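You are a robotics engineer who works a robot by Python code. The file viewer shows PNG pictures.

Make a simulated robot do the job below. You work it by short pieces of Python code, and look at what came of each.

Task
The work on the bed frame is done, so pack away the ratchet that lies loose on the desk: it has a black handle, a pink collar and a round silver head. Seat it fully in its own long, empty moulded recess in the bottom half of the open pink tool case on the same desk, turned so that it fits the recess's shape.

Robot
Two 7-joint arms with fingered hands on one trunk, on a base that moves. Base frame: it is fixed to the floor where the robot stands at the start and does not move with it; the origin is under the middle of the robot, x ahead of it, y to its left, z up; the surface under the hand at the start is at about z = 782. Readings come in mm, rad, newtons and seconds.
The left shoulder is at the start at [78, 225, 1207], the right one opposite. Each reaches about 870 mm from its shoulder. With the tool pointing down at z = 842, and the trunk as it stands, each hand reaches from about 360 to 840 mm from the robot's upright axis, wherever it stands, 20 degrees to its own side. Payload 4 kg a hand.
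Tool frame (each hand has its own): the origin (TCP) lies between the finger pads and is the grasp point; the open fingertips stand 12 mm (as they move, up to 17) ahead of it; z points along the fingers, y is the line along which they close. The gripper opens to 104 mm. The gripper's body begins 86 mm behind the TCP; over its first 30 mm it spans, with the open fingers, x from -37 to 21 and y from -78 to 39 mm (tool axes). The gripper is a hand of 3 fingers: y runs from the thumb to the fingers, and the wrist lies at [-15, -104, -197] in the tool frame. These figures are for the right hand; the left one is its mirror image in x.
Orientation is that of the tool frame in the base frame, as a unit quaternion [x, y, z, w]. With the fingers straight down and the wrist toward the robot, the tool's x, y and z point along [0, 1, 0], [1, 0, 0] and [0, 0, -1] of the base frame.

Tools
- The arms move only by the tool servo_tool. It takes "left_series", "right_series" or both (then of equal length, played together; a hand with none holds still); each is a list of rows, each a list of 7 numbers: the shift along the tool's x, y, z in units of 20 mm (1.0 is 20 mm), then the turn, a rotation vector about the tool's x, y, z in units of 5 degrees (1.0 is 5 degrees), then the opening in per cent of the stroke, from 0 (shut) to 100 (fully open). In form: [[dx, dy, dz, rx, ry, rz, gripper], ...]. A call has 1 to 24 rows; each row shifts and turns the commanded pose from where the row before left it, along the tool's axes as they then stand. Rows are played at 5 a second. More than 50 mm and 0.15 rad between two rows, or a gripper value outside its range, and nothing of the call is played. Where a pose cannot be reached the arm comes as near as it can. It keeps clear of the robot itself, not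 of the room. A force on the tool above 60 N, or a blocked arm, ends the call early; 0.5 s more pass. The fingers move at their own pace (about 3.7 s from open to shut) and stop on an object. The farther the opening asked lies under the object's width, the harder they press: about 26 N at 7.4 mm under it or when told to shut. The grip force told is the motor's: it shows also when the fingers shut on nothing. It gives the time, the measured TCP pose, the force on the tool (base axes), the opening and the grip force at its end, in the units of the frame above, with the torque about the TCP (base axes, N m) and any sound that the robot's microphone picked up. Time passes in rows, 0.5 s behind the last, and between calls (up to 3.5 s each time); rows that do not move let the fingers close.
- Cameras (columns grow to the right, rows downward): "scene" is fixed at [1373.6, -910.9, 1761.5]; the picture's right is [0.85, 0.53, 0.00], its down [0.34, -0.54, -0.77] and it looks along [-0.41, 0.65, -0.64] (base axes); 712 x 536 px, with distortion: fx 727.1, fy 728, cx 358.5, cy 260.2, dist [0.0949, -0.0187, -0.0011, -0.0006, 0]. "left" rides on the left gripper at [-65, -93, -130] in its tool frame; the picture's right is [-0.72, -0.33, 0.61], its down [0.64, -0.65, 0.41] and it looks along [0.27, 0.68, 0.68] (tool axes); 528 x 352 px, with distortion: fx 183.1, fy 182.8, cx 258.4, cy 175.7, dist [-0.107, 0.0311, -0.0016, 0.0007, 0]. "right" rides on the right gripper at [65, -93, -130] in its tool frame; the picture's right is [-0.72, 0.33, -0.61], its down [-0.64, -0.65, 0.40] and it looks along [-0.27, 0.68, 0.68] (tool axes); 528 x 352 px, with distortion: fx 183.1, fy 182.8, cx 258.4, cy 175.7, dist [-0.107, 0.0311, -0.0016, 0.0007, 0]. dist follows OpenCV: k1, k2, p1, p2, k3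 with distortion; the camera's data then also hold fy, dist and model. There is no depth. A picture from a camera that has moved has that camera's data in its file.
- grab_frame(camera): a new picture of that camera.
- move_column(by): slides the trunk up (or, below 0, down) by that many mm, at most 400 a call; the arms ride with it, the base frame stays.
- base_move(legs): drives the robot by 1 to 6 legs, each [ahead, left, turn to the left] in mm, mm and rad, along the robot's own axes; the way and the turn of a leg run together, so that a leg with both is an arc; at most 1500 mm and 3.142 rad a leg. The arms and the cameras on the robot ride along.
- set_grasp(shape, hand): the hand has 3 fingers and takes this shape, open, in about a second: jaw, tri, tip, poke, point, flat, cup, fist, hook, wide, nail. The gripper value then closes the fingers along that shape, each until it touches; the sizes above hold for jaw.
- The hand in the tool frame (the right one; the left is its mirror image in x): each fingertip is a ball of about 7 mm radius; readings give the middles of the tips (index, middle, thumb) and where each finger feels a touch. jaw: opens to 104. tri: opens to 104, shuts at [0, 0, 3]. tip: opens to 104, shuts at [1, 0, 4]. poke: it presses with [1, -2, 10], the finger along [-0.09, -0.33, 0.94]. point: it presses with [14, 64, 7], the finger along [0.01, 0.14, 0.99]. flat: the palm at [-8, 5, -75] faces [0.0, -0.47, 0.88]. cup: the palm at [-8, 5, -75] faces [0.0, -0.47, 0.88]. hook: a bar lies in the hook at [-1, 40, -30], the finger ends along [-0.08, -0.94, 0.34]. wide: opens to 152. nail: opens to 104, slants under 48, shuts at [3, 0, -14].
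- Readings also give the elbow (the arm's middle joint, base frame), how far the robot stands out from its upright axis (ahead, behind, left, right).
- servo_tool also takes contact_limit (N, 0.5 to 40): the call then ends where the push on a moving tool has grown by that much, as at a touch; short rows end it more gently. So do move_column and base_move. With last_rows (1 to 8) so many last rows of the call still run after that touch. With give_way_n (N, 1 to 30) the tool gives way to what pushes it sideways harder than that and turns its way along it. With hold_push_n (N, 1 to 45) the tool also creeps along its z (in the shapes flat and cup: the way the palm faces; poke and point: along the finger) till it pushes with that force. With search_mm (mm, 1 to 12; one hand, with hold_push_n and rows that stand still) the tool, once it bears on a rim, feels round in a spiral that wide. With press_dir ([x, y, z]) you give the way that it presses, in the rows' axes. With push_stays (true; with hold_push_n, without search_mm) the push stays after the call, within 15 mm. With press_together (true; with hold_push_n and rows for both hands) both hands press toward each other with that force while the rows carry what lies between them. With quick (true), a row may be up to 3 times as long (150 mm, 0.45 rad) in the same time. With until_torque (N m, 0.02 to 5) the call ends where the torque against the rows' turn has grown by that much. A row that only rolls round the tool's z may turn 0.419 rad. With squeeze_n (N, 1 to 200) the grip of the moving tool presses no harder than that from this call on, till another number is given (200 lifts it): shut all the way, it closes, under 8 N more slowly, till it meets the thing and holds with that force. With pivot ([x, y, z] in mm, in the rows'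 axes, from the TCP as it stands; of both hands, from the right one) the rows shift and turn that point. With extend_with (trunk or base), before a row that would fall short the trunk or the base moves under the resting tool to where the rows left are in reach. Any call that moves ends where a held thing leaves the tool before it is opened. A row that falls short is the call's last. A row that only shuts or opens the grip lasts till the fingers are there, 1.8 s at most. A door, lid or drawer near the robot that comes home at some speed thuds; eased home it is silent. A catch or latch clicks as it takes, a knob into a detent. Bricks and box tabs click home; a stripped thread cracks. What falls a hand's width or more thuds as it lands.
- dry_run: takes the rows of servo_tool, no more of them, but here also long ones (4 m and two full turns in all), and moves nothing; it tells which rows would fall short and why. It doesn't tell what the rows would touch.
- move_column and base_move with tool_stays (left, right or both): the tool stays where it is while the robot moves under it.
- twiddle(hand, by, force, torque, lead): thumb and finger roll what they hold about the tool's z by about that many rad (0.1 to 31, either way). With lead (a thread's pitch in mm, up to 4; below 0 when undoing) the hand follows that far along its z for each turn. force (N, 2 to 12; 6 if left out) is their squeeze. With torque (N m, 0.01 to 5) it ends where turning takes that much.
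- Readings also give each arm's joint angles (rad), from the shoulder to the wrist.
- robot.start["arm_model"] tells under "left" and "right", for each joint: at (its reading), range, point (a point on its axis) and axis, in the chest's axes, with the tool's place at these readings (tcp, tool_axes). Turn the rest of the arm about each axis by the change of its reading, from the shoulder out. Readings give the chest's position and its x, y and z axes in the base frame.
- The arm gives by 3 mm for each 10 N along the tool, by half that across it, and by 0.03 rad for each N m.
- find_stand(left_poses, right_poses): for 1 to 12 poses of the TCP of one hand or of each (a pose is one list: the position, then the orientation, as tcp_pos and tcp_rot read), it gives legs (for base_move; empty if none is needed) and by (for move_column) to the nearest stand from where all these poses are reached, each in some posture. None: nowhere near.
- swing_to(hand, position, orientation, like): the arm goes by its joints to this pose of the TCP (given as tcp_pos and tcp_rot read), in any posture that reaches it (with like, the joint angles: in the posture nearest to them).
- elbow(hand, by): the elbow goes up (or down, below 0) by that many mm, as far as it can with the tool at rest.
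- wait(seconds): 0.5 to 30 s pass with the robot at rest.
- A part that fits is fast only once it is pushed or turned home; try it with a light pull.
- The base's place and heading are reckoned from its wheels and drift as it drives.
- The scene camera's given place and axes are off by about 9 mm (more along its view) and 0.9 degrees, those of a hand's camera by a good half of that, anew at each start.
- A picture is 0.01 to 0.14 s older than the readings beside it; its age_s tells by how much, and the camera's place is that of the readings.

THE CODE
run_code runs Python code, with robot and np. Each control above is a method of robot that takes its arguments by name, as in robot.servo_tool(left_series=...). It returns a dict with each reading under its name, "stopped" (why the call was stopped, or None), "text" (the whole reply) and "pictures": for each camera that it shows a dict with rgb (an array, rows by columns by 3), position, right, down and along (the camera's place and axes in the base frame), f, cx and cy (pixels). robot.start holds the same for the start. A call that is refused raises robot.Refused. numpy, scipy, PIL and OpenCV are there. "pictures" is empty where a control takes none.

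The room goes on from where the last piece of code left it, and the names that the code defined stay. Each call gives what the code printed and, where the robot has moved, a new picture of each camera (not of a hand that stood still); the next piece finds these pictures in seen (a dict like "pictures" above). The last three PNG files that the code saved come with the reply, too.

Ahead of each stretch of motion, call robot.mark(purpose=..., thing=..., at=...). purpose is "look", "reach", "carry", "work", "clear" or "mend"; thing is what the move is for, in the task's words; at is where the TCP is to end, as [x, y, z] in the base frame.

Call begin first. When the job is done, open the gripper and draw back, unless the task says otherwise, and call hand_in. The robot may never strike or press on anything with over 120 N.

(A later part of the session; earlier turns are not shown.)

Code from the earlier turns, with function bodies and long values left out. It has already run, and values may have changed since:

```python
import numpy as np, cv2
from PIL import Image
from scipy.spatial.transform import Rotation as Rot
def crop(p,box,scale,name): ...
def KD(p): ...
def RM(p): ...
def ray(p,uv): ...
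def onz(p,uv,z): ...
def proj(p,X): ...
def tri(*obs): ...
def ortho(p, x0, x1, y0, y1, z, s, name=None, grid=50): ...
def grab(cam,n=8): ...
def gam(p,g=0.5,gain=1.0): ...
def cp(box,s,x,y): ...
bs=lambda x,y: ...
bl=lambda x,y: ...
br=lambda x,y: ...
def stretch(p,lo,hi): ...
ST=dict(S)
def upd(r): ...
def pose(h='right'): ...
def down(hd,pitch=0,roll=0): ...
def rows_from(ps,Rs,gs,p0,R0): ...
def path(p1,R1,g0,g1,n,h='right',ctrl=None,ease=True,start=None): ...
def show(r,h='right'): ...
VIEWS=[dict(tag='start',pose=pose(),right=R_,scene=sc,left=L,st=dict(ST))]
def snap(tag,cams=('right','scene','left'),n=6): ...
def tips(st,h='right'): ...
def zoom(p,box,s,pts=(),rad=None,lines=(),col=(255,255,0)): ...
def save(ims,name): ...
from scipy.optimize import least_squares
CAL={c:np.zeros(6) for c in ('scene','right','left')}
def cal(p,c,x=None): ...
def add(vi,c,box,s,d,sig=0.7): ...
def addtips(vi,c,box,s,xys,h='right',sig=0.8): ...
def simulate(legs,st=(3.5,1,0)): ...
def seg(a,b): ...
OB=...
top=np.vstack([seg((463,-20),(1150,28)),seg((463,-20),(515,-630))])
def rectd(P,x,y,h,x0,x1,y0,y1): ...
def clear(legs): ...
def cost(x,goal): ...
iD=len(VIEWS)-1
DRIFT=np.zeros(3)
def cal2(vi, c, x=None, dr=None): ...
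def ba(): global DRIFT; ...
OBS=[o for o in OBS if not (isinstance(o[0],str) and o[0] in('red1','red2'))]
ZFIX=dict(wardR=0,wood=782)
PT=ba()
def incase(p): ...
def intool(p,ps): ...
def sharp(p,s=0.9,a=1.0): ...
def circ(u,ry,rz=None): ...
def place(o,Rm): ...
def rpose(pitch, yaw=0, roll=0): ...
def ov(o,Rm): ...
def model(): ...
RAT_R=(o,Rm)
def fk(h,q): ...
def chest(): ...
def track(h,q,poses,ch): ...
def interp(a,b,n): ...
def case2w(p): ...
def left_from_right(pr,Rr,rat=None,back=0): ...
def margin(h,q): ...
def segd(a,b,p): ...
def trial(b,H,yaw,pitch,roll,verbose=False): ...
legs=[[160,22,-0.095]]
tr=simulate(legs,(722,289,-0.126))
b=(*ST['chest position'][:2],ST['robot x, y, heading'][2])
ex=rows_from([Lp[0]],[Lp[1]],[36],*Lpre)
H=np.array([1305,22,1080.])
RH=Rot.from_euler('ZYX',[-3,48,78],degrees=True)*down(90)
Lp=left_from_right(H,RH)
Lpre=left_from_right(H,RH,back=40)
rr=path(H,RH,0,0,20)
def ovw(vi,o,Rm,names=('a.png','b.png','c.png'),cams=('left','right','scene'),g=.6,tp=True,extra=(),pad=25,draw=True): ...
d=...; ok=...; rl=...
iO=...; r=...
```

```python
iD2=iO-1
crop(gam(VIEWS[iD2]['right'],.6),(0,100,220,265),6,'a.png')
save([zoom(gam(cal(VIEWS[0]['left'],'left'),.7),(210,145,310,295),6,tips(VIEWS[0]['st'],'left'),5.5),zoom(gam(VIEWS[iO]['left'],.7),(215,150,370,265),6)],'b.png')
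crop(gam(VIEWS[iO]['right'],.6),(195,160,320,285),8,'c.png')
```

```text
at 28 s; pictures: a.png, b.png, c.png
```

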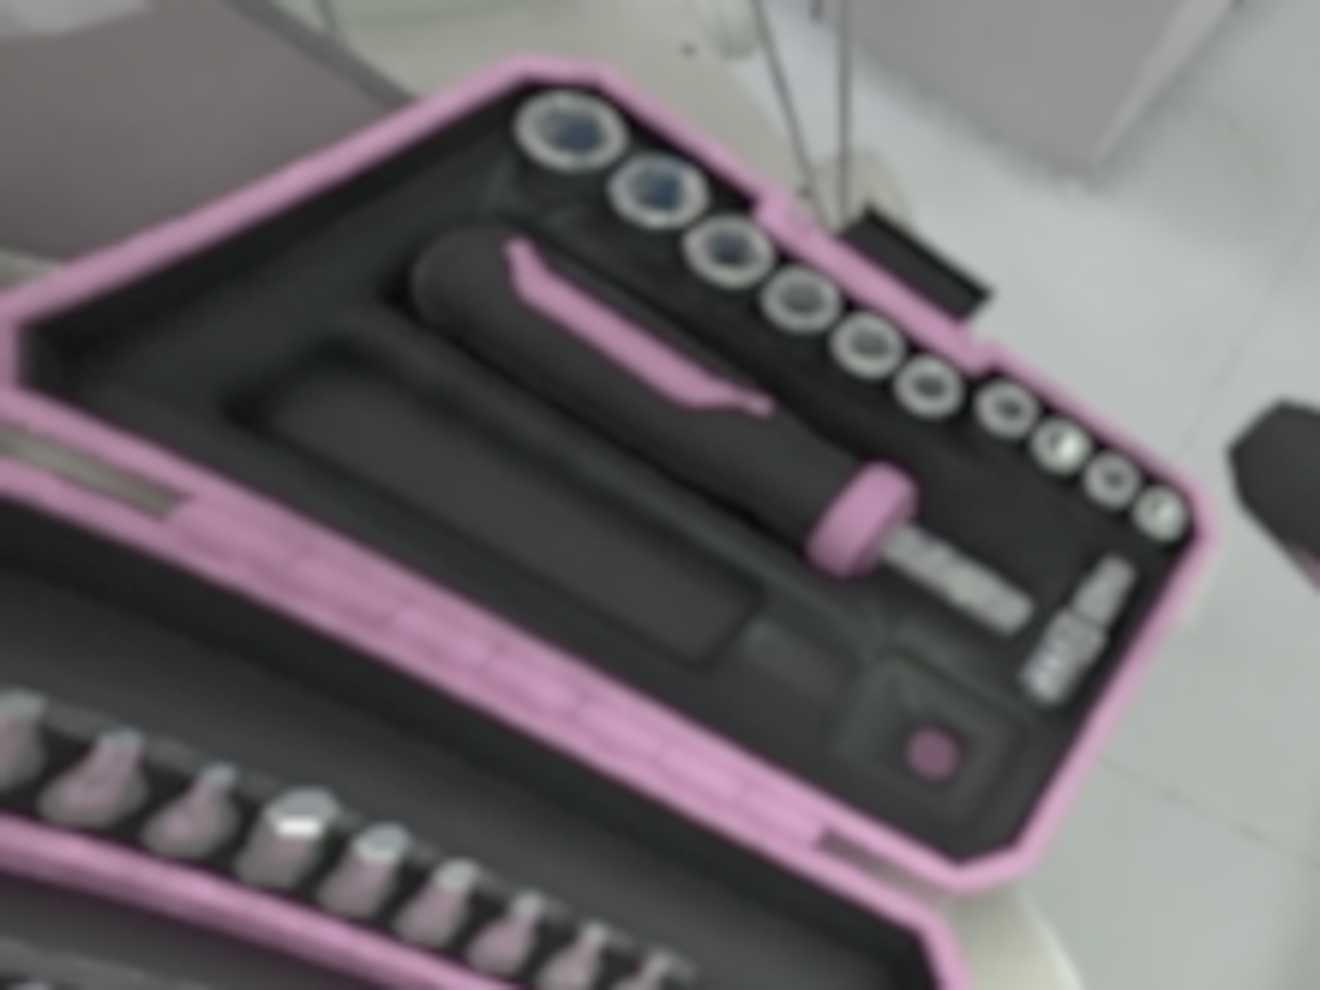

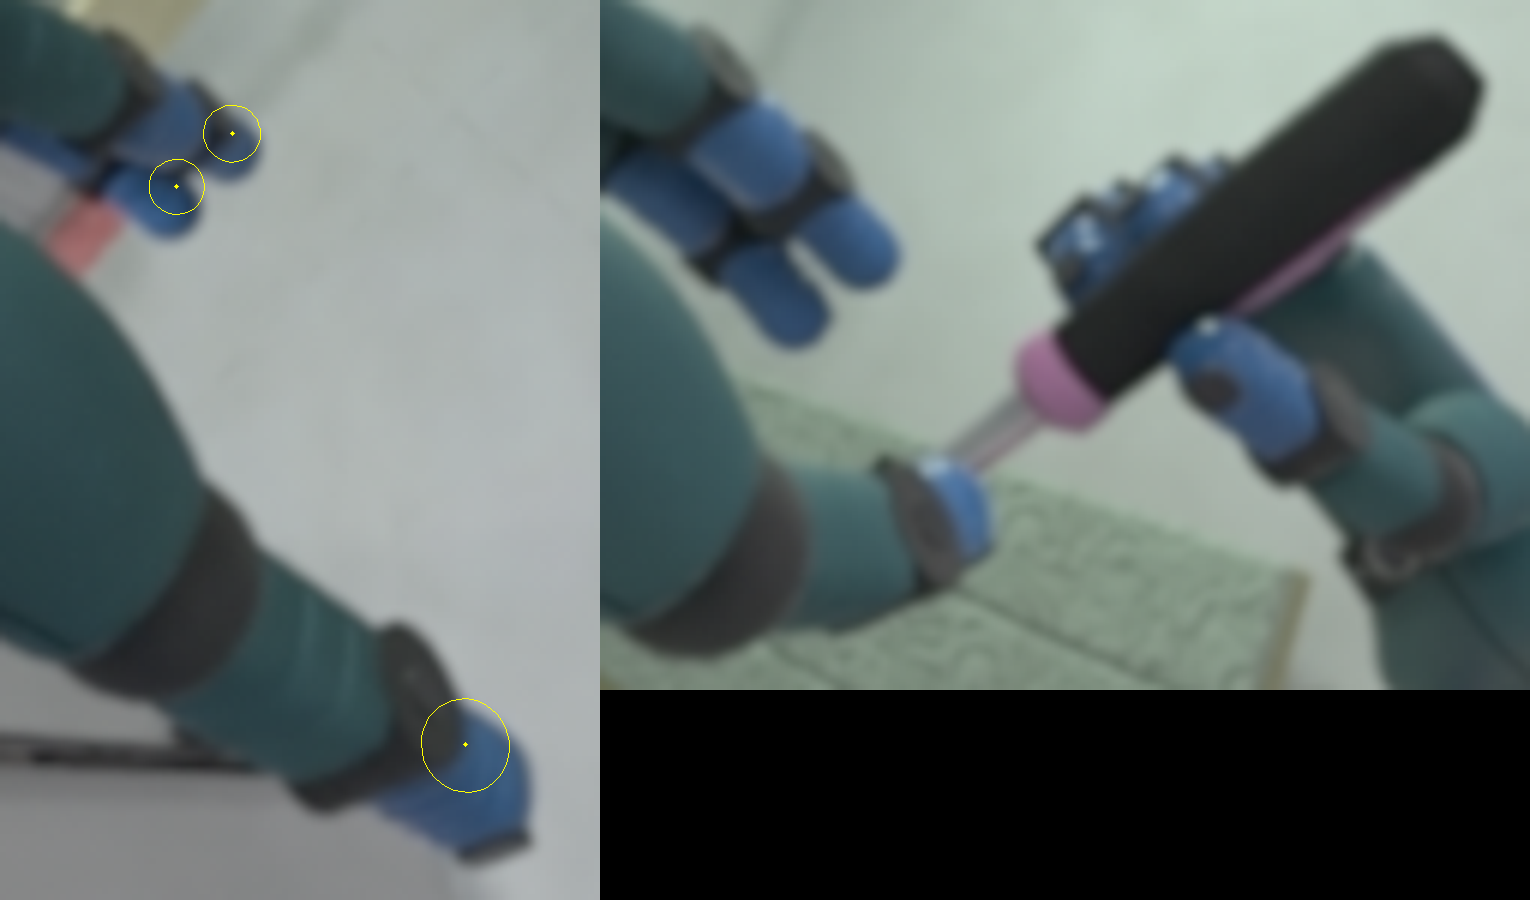

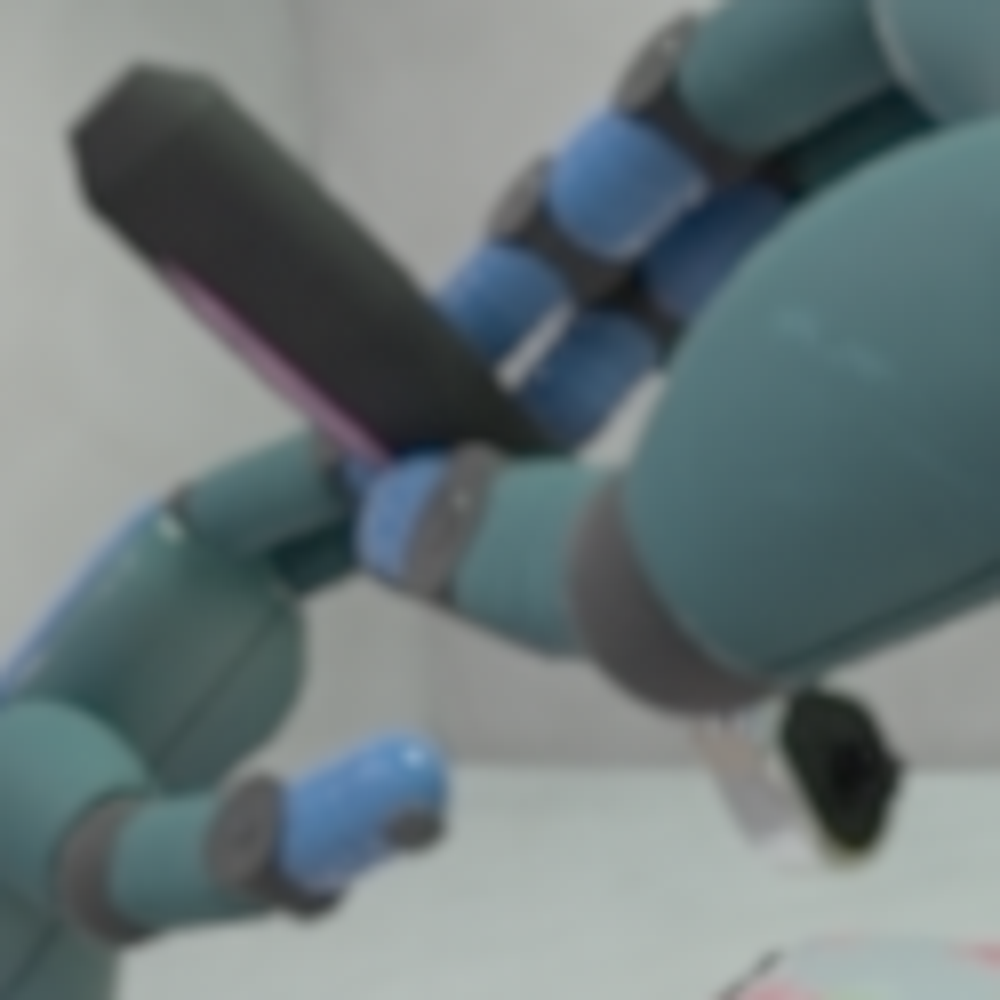

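```python
sR2=[(571,130),(658,189),(728,250),(801,298),(867,343),(929,385),(1006,408),(1061,444),(1112,479),(1160,512)]
add(iD2,'right',(0,100),6,{f's{i}':x for i,x in enumerate(sR2)},.35)
add(iD2,'right',(0,100),6,dict(c1=(524,82),c2=(594,85),c3=(1189,490),c4=(1197,533),c5=(1019,843),c6=(958,866),c7=(17,387),c8=(18,327),la=(868,206),lb=(994,293),h1=(178,506),h2=(820,838),sd=(1020,618)),.5)
addtips(0,'left',(210,145),6,[(229,149),(168,206),(478,800)],'left',1.0)
addtips(iO,'left',(215,150),6,[(864-600,254),(795-600,315),(947-600,515)],'left',1.0)
OBS2=[] # cross-hand sightings at the offer pose: (hand of the point, point, camera, uv, sigma)
tr_,tl_=tips(VIEWS[iO]['st']),tips(VIEWS[iO]['st'],'left')
OBS2+=[('right',tr_[2],'left',cp((215,150),6,1212-600,358),1.),('right',tr_[1],'left',cp((215,150),6,1090-600,268),1.3),('left',tl_[2],'right',cp((195,160),8,400,782),1.)]
OBS2+=[('left',tl_[2],'scene',cp((608,199),7,285,447),1.2)]
# ratchet features: model point, camera, uv
RF=[([-139,0,0],'left',cp((215,150),6,1462-600,58),.6),([-139,0,0],'right',cp((195,160),8,103,99),.6),([-54,0,0],'left',cp((215,150),6,1064-600,378),.8),([-30,0,0],'left',cp((215,150),6,968-600,450),2.),
    ([0,0,6],'right',cp((195,160),8,845,772),.8),([0,0,13.5],'right',cp((195,160),8,882,772),.8),([0,0,6],'scene',cp((608,199),7,532,718),.8),([-139,0,0],'scene',cp((608,199),7,225,188),1.0)]
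DR=np.r_[DRIFT,0,0,0]; EL=np.zeros(3); FS=np.ones(3)
def mv(q,dr,o):
    Rz=Rot.from_euler('z',dr[2]); o=np.array(o,float); q['position']=Rz.apply(q['position']-o)+o+[dr[0],dr[1],0]
    for k in('right','down','along'): q[k]=Rz.apply(q[k])
CS=['scene','right','left']
def cal2(vi,c,x=None,dr=None,fs=None):
    vi%=len(VIEWS); q=cal(VIEWS[vi][c],c,x); dr=DR if dr is None else dr; s=(FS if fs is None else fs)[CS.index(c)]
    q['f']*=s;q['fy']*=s
    if c=='scene' or vi<iD: mv(q,dr[:3],[717,290,0])
    if c=='scene' or vi<iD2: mv(q,dr[3:],[882,285,0])
    return q
def ba():
    global DR,EL,FS,RATW
    names=sorted({o[0] for o in OBS if isinstance(o[0],str)}); X0=[PT[n] for n in names]
    pr=np.array([7,7,10,.011,.011,.011]+[3.5,3.5,6,.006,.006,.006]*2+[10,10,.015,3,3,.006]+[2,2,2]+[.005]*3+[3,2,3,.03,.03,.03]); N=len(pr)
    p,Rr=VIEWS[iO]['pose']; o0=p+Rr.apply(RAT_R[0]); R0=Rr*RAT_R[1]
    grp={}
    for k,vi,c,uv,sg in OBS: grp.setdefault((vi,c),[]).append((k,uv,sg))
    def rat(y): return o0+R0.apply(y[30:33]),R0*Rot.from_rotvec(y[33:36])
    def f(x):
        res=[x[:N]]; y=x[:N]*pr; C=y[:18].reshape(3,6); P=x[N:].reshape(-1,3)
        cam=lambda vi,c:cal2(vi,c,C[CS.index(c)],y[18:24],1+y[27:30])
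        for (vi,c),g in grp.items():
            X=np.array([P[names.index(k)] if isinstance(k,str) else k for k,_,_ in g])
            res.append(((proj(cam(vi,c),X)-np.array([a[1] for a in g]))/np.array([[a[2]] for a in g])).ravel())
        res.append([(P[names.index(k),2]-z)/2 for k,z in ZFIX.items()])
        zz=P[[names.index(f'c{i}') for i in range(1,9)],2]; res.append((zz-zz.mean())/.4)
        co={c:cam(iO,c) for c in CS}; co['left']['position']=co['left']['position']+y[24:27]
        for h,X,c,uv,sg in OBS2: res.append((proj(co[c],X+(y[24:27] if h=='left' else 0))[0]-uv)/sg)
        o,Rm=rat(y)
        for m,c,uv,sg in RF: res.append((proj(co[c],o+Rm.apply(m))[0]-uv)/sg)
        g=Rr.inv().apply(o+Rm.apply([-77,0,0])-p); res.append([(g[1]-0.7)/.5,(g[2]-2.5)/1.5])
        return np.concatenate(res)
    s=least_squares(f,np.r_[np.zeros(N),np.ravel(X0)],loss='soft_l1',f_scale=2,max_nfev=30)
    y=s.x[:N]*pr; DR=y[18:24]; EL=y[24:27]; FS=1+y[27:30]; RATW=rat(y); print('drift',DR.round(4),'EL',EL.round(1),FS.round(4),y[30:33].round(1),np.degrees(y[33:]).round(1))
    for c,x in zip(CS,y[:18].reshape(3,6)): CAL[c]=x; print(c,x[:3].round(1),np.degrees(x[3:]).round(2))
    print('rms',np.sqrt((s.fun[N:]**2).mean()),abs(s.fun[N:]).max(),s.fun[-26:].round(1))
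    return dict(zip(names,s.x[N:].reshape(-1,3).round(1)))
PT=ba()
cc=np.array([PT[f'c{i}'] for i in range(1,9)])
ang=np.mean([np.arctan2(*(cc[a]-cc[b_])[[1,0]]) for a,b_ in[(2,1),(5,6),(3,0),(4,7)]]); C0=cc.mean(0); print(np.degrees(ang),C0)
RC=Rot.from_euler('z',ang); C0z=np.array([C0[0],C0[1],0])
pl,Rl=pose('left')
for u in(-48,-42,-36,-25,-20): print(u,Rl.inv().apply(RATW[0]+RATW[1].apply([u,0,0])-pl-EL).round(1))
print(np.degrees((Rl.inv()*RATW[1]).as_rotvec()))
ovw(iO,RATW[0]-EL,RATW[1],cams=('left',))
ims=[ortho(stretch(incase(cal2(i,'right')),lo,hi),-95,95,-55,5,799,7,None,10) for i,lo,hi in((iD,15,65),(iD2,5,45))]
Image.fromarray(np.vstack(ims)).save('b.png')
```

```text
drift [ 1.1636e+00  2.6475e+00  2.3000e-03 -1.4437e+00 -1.8401e+00  9.0000e-04] EL [-1.3 -0.3 -0.5] [0.9955 0.9897 0.9983] [ 1.  -0.2 -0.6] [ 0.2 -1.1 -0. ]
scene [ 1.3  0.2 -4. ] [ 0.14 -0.12 -0.24]
right [ 0.9 -3.6 -6.6] [ 0.14 -0.08 -0.53]
left [ 1.1 -3.1 -0.3] [-0.6   0.37  0.28]
rms 0.844698559966921 6.883474783174488 [ 0.1  1.  -0.4  1.6 -1.1  1.1  6.9  5.9  0.1 -0.2  0.2 -0.6 -0.4 -0.4
 -0.4  0.2 -0.4  0.1  0.8 -0.2  0.1  0.3 -0.8  0.4 -0.5  1.5]
6.18286807722218 [1259.65    10.1    812.475]
-48 [-8.5  0.7 40.4]
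-42 [-2.5  0.7 40.5]
-36 [ 3.5  0.7 40.6]
-25 [14.5  0.7 40.8]
-20 [19.5  0.7 40.9]
[ 0.08433713 -1.11760941 -0.0073394 ]
left [219 129] 6
at 28 s; pictures: a.png, b.png
```

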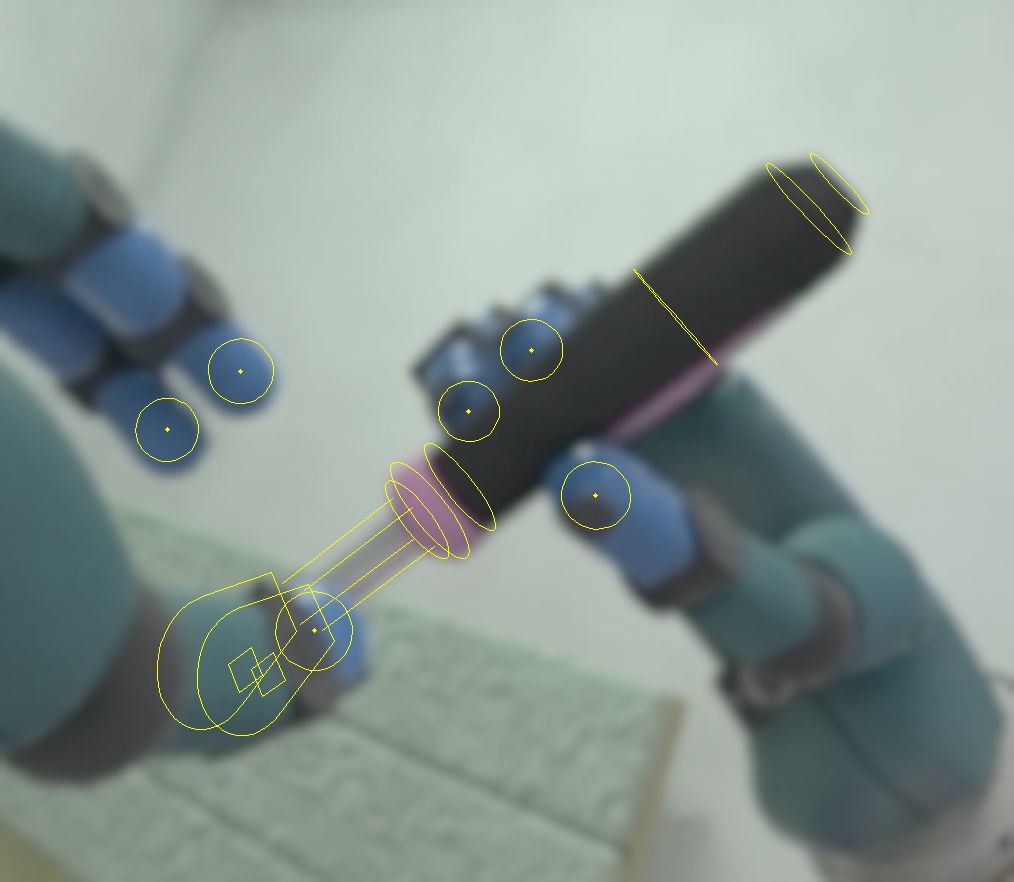

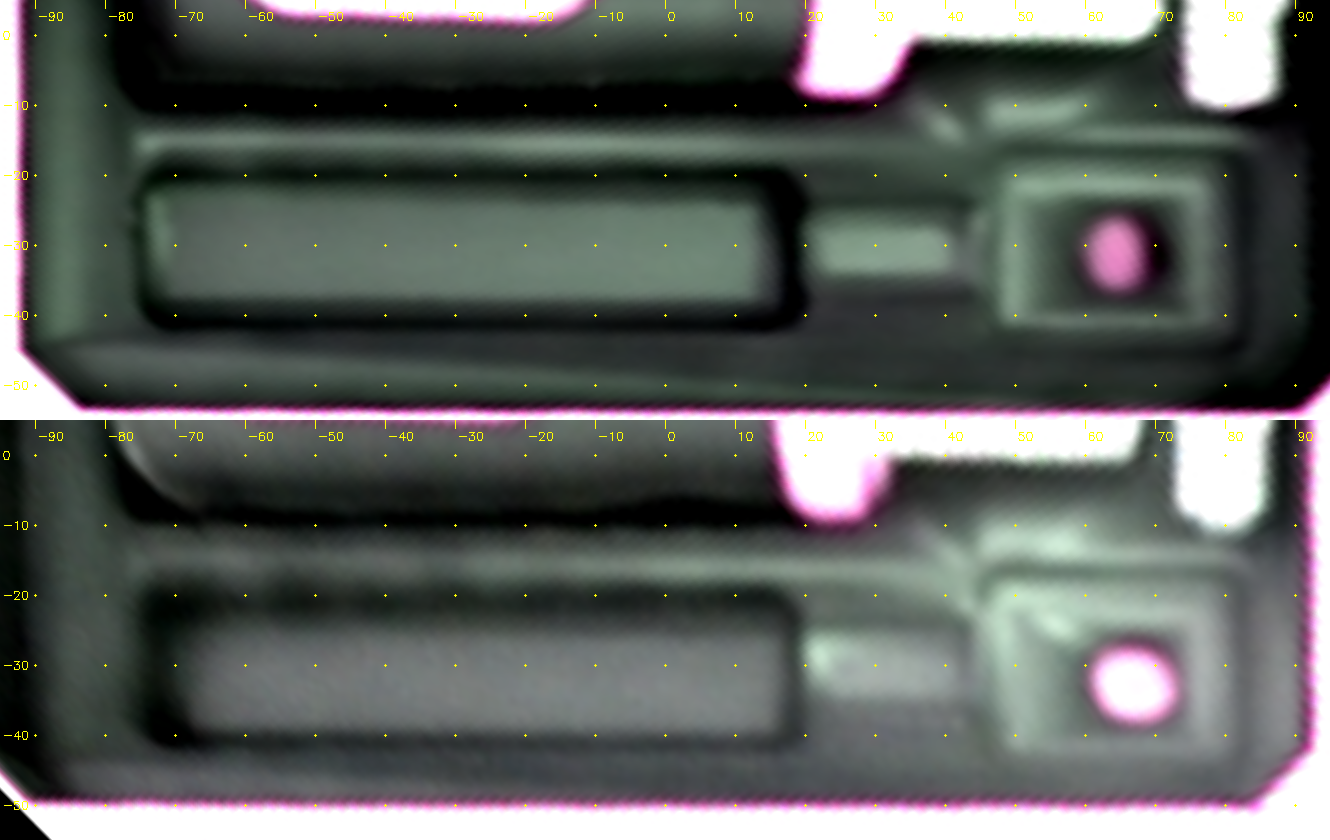

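```python
pl,Rl=pose('left'); tgt=pl+Rl.apply([3.5,0.7,38.0]); Rt=Rl*Rot.from_rotvec([0,np.radians(-1),0])
rl=path(tgt,Rt,32,24,7,h='left'); d=robot.dry_run(left_series=rl)['text']; print(d,tgt)
if d.startswith('every'):
    robot.mark(purpose='reach',thing='ratchet',at=tgt.tolist())
    r=upd(robot.servo_tool(left_series=rl)); print(r['text'])
    v=snap('near',n=10)
    pl,Rl=pose('left')
    for u in(-48,-42,-36,-25,-20): print(u,Rl.inv().apply(RATW[0]+RATW[1].apply([u,0,0])-pl-EL).round(1))
    ovw(-1,RATW[0]-EL,RATW[1],cams=('left',)); ovw(-1,RATW[0],RATW[1],cams=('right',),names=('b.png',))
```

```text
every row is in reach
left fingertips at the last pose, as now bent (base frame): [[1345.0, 34.0, 1068.0], [1356.0, 35.0, 1055.0], [1313.0, 27.0, 1033.0]] [1331.14316292   34.70551786 1048.52027949]
clock: 29.5
left_tcp_pos: [1331.2, 34.1, 1049.0]
left_tcp_rot: [0.595, 0.344, -0.249, 0.682]
left_contact_force: [0.5, -0.2, -0.2]
left_torque: [0.03, -0.01, 0.01]
left_finger_gap: 22.7
left_gripper_force: 0.0
left_shape: jaw
left_fingertips: [[-5.6, 19.4, 3.8], [11.4, 19.2, 4.3], [-0.2, -21.0, 2.9]]
left_joint angles: [0.04, -0.009, -0.653, 1.861, 0.312, 0.127, 0.702]
left_elbow: [1030.3, 458.1, 885.8]
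right_tcp_pos: [1303.9, 24.2, 1080.3]
right_tcp_rot: [0.274, 0.703, 0.584, -0.301]
right_contact_force: [0.4, 0.5, -1.6]
right_torque: [-0.02, 0.03, -0.02]
right_finger_gap: 13.6
right_gripper_force: 26.7
right_shape: jaw
right_fingertips: [[7.9, 13.9, 3.0], [-12.9, 14.1, 3.9], [-0.3, -14.0, 3.0]]
right_touch: [[8.3, 9.8, 4.0], [-12.3, 9.3, 4.3], [0.2, -8.8, 3.0]]
right_joint angles: [0.194, 0.689, -0.075, 1.737, 2.498, -1.14, -0.525]
right_elbow: [942.4, -165.6, 971.2]
left joints allow a turn about the tool's z of: [4.538, -0.175]
trunk travel left (down, up): [-621.0, 319.0]
robot x, y, heading: [881.5, 285.5, -0.23]
stands out: [542.0, 343.0, 295.0, 498.0]
chest position: [882.4, 281.6, 1205.0]
chest axes: [[0.9739, -0.227, -0.002], [0.227, 0.9739, 0.0015], [0.0016, -0.0019, 1.0]]
-48 [-11.6  -0.2   2. ]
-42 [-5.6 -0.2  2. ]
-36 [ 0.4 -0.2  2. ]
-25 [11.4 -0.2  2. ]
-20 [16.4 -0.2  2. ]
left [195 107] 6
right [176 141] 6
at 30 s; pictures: scene, left, a.png, b.png
```

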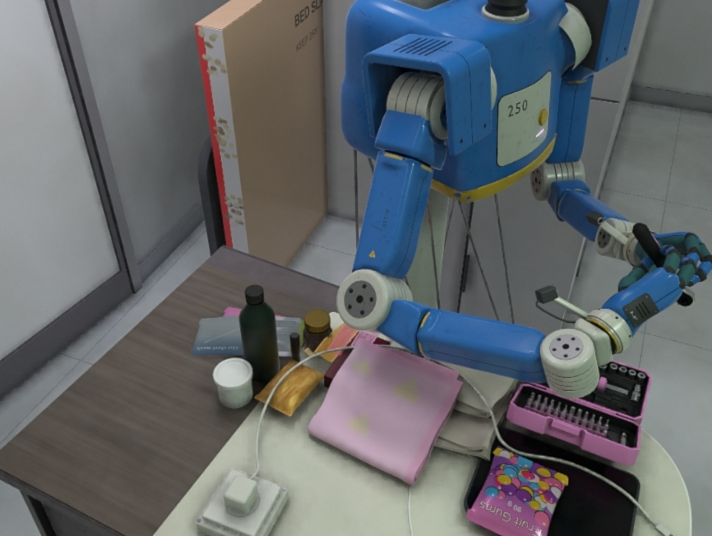

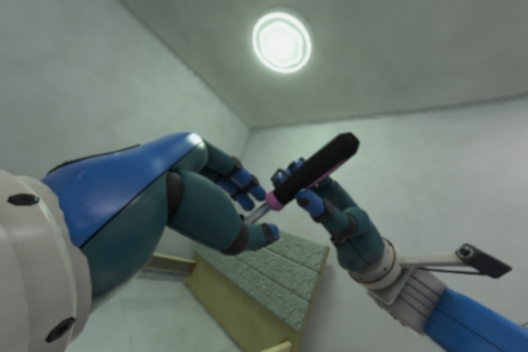

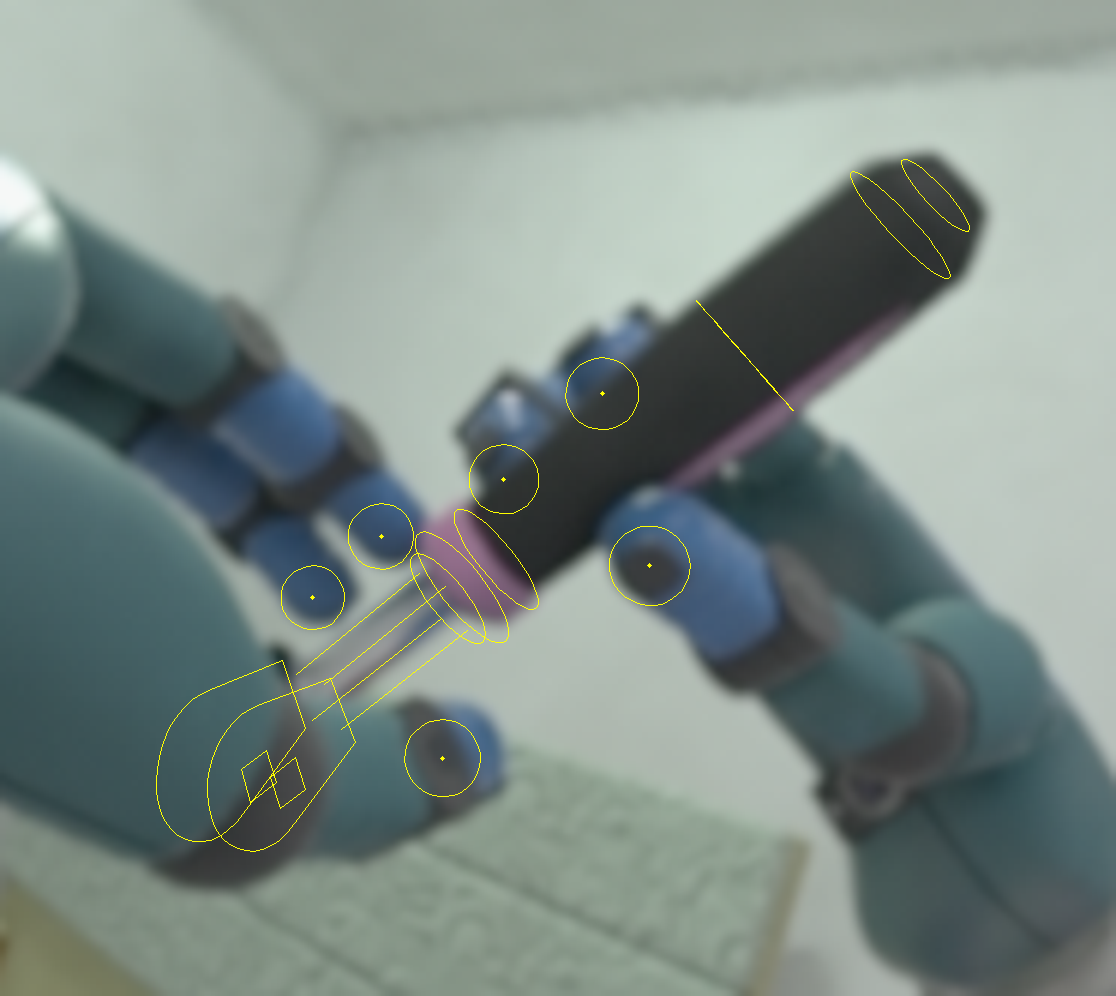

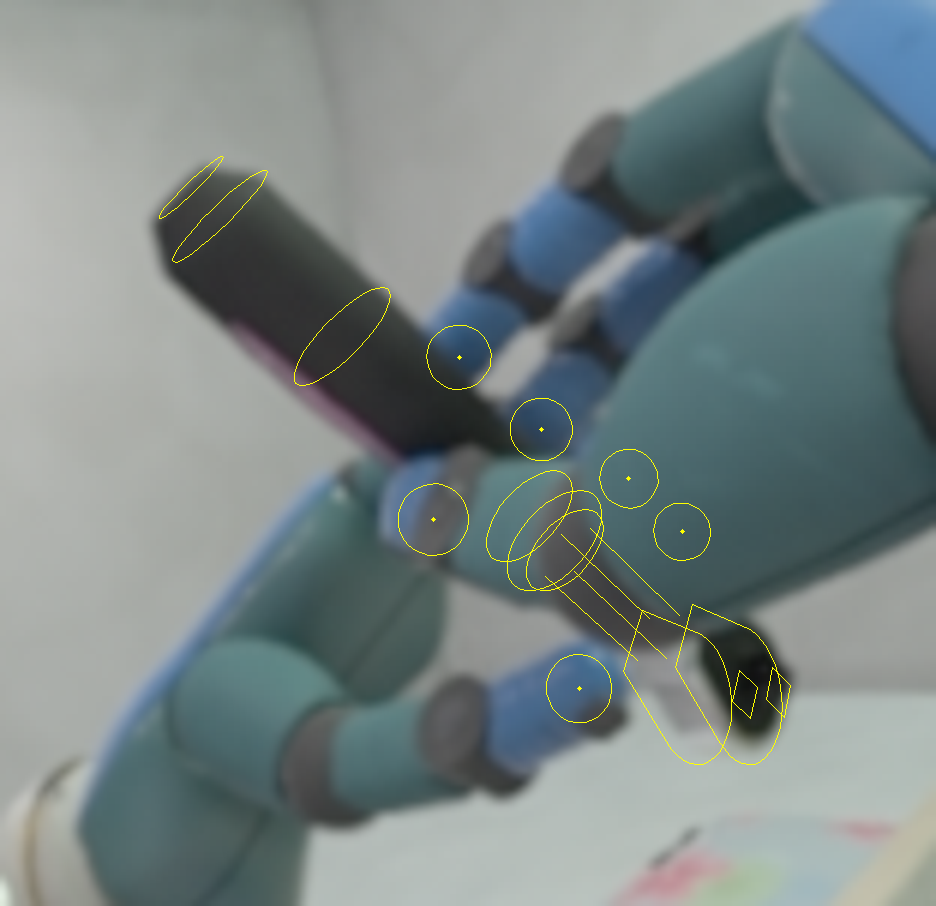

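```python
def fitrat(feats,o0,R0,extra=None,vi=-1,sig=(3,3,3,.05,.05,.05),el=None):
    el=EL if el is None else el
    co={c:cal2(vi,c) for c in CS if c in VIEWS[vi]}; co['left']['position']=co['left']['position']+el
    def rat(y): return o0+R0.apply(y[:3]),R0*Rot.from_rotvec(y[3:])
    def f(y):
        o,Rm=rat(y); res=[y/np.array(sig)]
        for m,c,uv,sg in feats:
            if len(m)==4: # point somewhere on the axis line near u
                a,b_=proj(co[c],[o+Rm.apply([m[0]-5,m[1],m[2]]),o+Rm.apply([m[0]+5,m[1],m[2]])]); d=(b_-a)/np.linalg.norm(b_-a); e=np.array(uv)-a; res.append([(d[0]*e[1]-d[1]*e[0])/sg])
            else: res.append((proj(co[c],o+Rm.apply(m))[0]-uv)/sg)
        if extra: res.append(extra(o,Rm))
        return np.concatenate(res)
    s=least_squares(f,np.zeros(6)); print('fit',s.x[:3].round(1),np.degrees(s.x[3:]).round(1),s.fun[6:].round(1)); return rat(s.x)
F=[([-139,0,0],'left',cp((195,107),6,960,183),.6),([-54,0,0],'left',cp((195,107),6,472,562),.8),([-33,0,0,0],'left',cp((195,107),6,365,648),.7),([-139,0,0],'right',cp((176,141),6,180,191),.6),([0,0,6],'right',cp((176,141),6,745,680),.8),([0,0,13.5],'right',cp((176,141),6,772,680),.8)]
p,Rr=pose()
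def ex(o,Rm):
    g=Rr.inv().apply(o+Rm.apply([-77,0,0])-p); return [(g[1]-0.4)/.5,(g[2]-2.5)/1.5]
RATW2=fitrat(F,*RATW,ex)
for u in(-48,-42,-36,-25,-20): print(u,Rl.inv().apply(RATW2[0]+RATW2[1].apply([u,0,0])-pl-EL).round(1))
print(np.degrees((Rl.inv()*RATW2[1]).as_rotvec()))
ovw(-1,RATW2[0]-EL,RATW2[1],cams=('left',)); ovw(-1,RATW2[0],RATW2[1],cams=('right','scene'),names=('b.png','c.png'))
```

```text
fit [-1.9  2.3 -0.4] [ 1.4 -0.1  1.7] [-2.   1.8  1.1  0.8  0.8 -1.9 -1.3 -1.1 -0.4  0.2 -0.6  0.5  1.8]
-48 [-13.4   0.7   1.5]
-42 [-7.4  0.9  1.5]
-36 [-1.4  1.1  1.5]
-25 [9.6 1.4 1.5]
-20 [14.5  1.5  1.5]
[ 1.5933317  -0.08794769  1.57363444]
left [196 106] 6
right [174 141] 6
scene [607 197] 7
at 30 s; pictures: a.png, b.png, c.png
```

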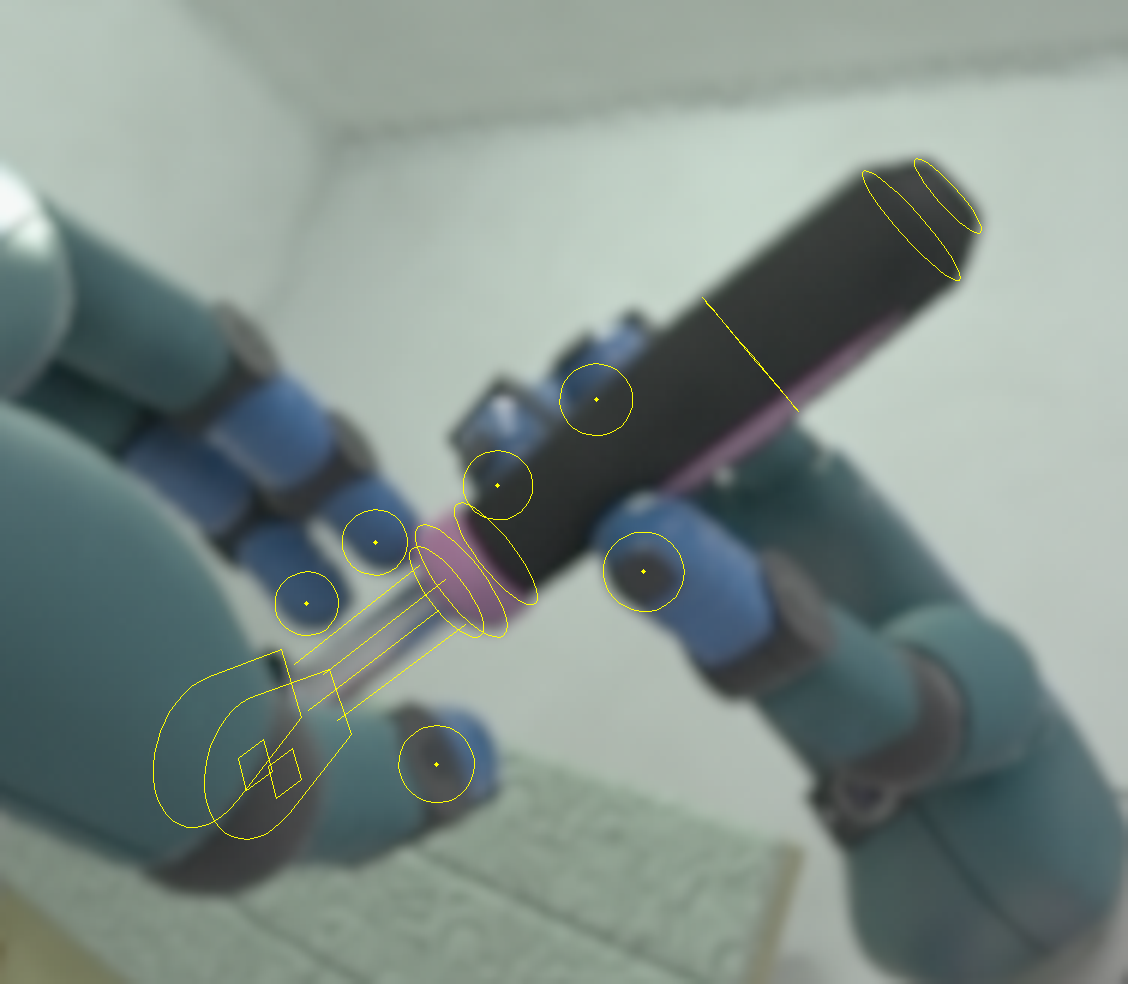

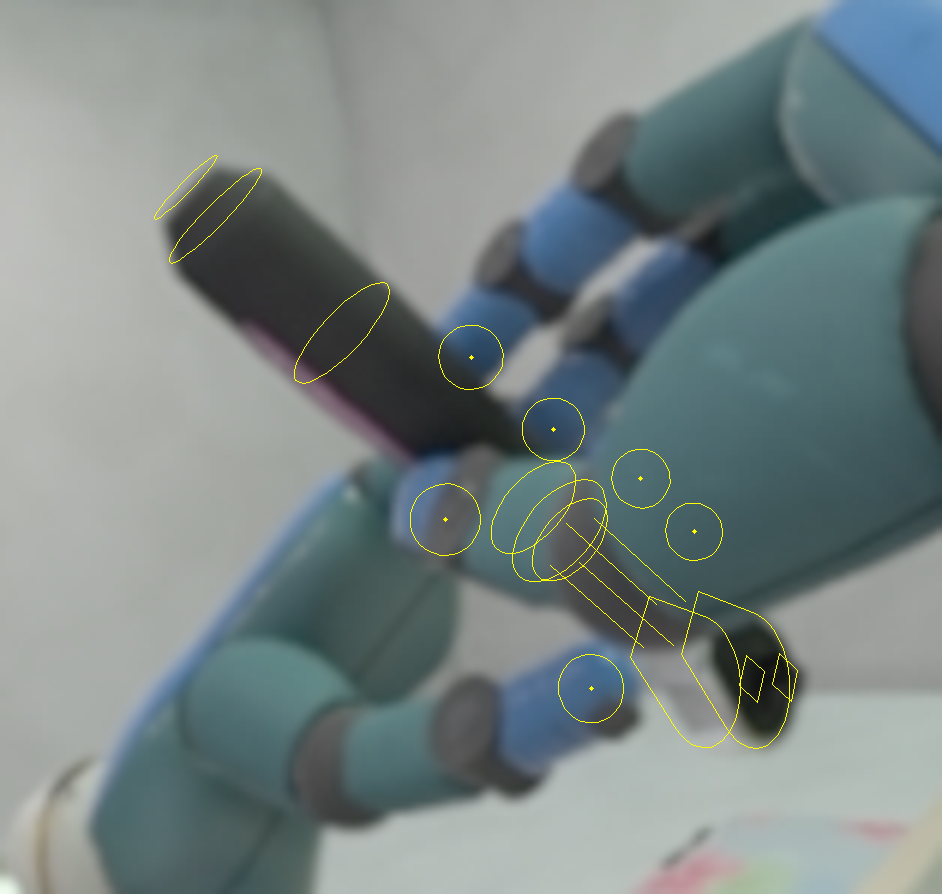

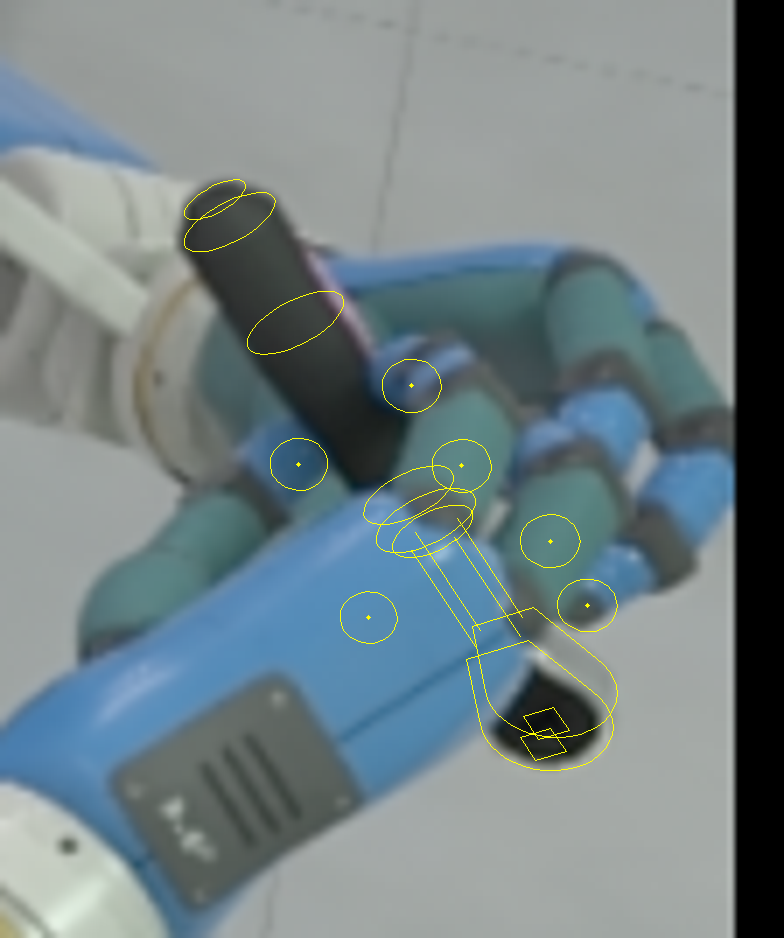

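```python
r=upd(robot.servo_tool(left_series=[[0,0.06,-0.05,0,0,0.3,18],[0,0,0,0,0,0,13],[0,0,0,0,0,0,0],[0,0,0,0,0,0,0],[0,0,0,0,0,0,0]],squeeze_n=20)); print(r['text'])
v=snap('both',n=8)
ovw(-1,RATW2[0]-EL,RATW2[1],cams=('left',)); ovw(-1,RATW2[0],RATW2[1],cams=('right',),names=('b.png',))
```

```text
clock: 31.1
left_tcp_pos: [1331.0, 35.2, 1048.3]
left_tcp_rot: [0.599, 0.337, -0.241, 0.686]
left_contact_force: [-1.6, 0.3, -0.3]
left_mean force: [-0.95, -0.34, -0.04]
left_torque: [0.0, -0.01, -0.02]
left_finger_gap: 12.1
left_gripper_force: 19.9
left_shape: jaw
left_fingertips: [[-4.6, 9.8, 3.1], [11.1, 10.6, 1.9], [-0.3, -9.0, 1.1]]
left_touch: [[-5.3, 5.1, 2.3], [12.4, 6.4, 3.0], [0.2, -4.1, 2.2]]
left_joint angles: [0.051, 0.009, -0.656, 1.857, 0.311, 0.145, 0.703]
left_elbow: [1035.3, 461.2, 883.5]
right_tcp_pos: [1304.1, 24.2, 1080.5]
right_tcp_rot: [0.272, 0.703, 0.584, -0.302]
right_contact_force: [1.2, 0.0, -0.8]
right_mean force: [0.77, 0.31, -0.73]
right_torque: [-0.03, -0.03, 0.0]
right_finger_gap: 13.5
right_gripper_force: 26.0
right_shape: jaw
right_fingertips: [[7.4, 13.9, 3.2], [-12.9, 14.1, 3.9], [-0.3, -14.0, 3.0]]
right_touch: [[7.5, 9.8, 3.5], [-13.0, 8.9, 4.7], [0.0, -9.7, 2.8]]
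right_joint angles: [0.195, 0.688, -0.073, 1.735, 2.498, -1.14, -0.527]
right_elbow: [942.4, -165.6, 971.2]
left joints allow a turn about the tool's z of: [4.538, -0.175]
trunk travel left (down, up): [-621.0, 319.0]
robot x, y, heading: [881.5, 285.5, -0.23]
stands out: [542.0, 343.0, 295.0, 498.0]
chest position: [882.3, 281.7, 1205.0]
chest axes: [[0.9739, -0.227, -0.002], [0.227, 0.9739, 0.0015], [0.0016, -0.0019, 1.0]]
left [198 105] 6
right [174 141] 6
at 31 s; pictures: scene, left, a.png, b.png
```

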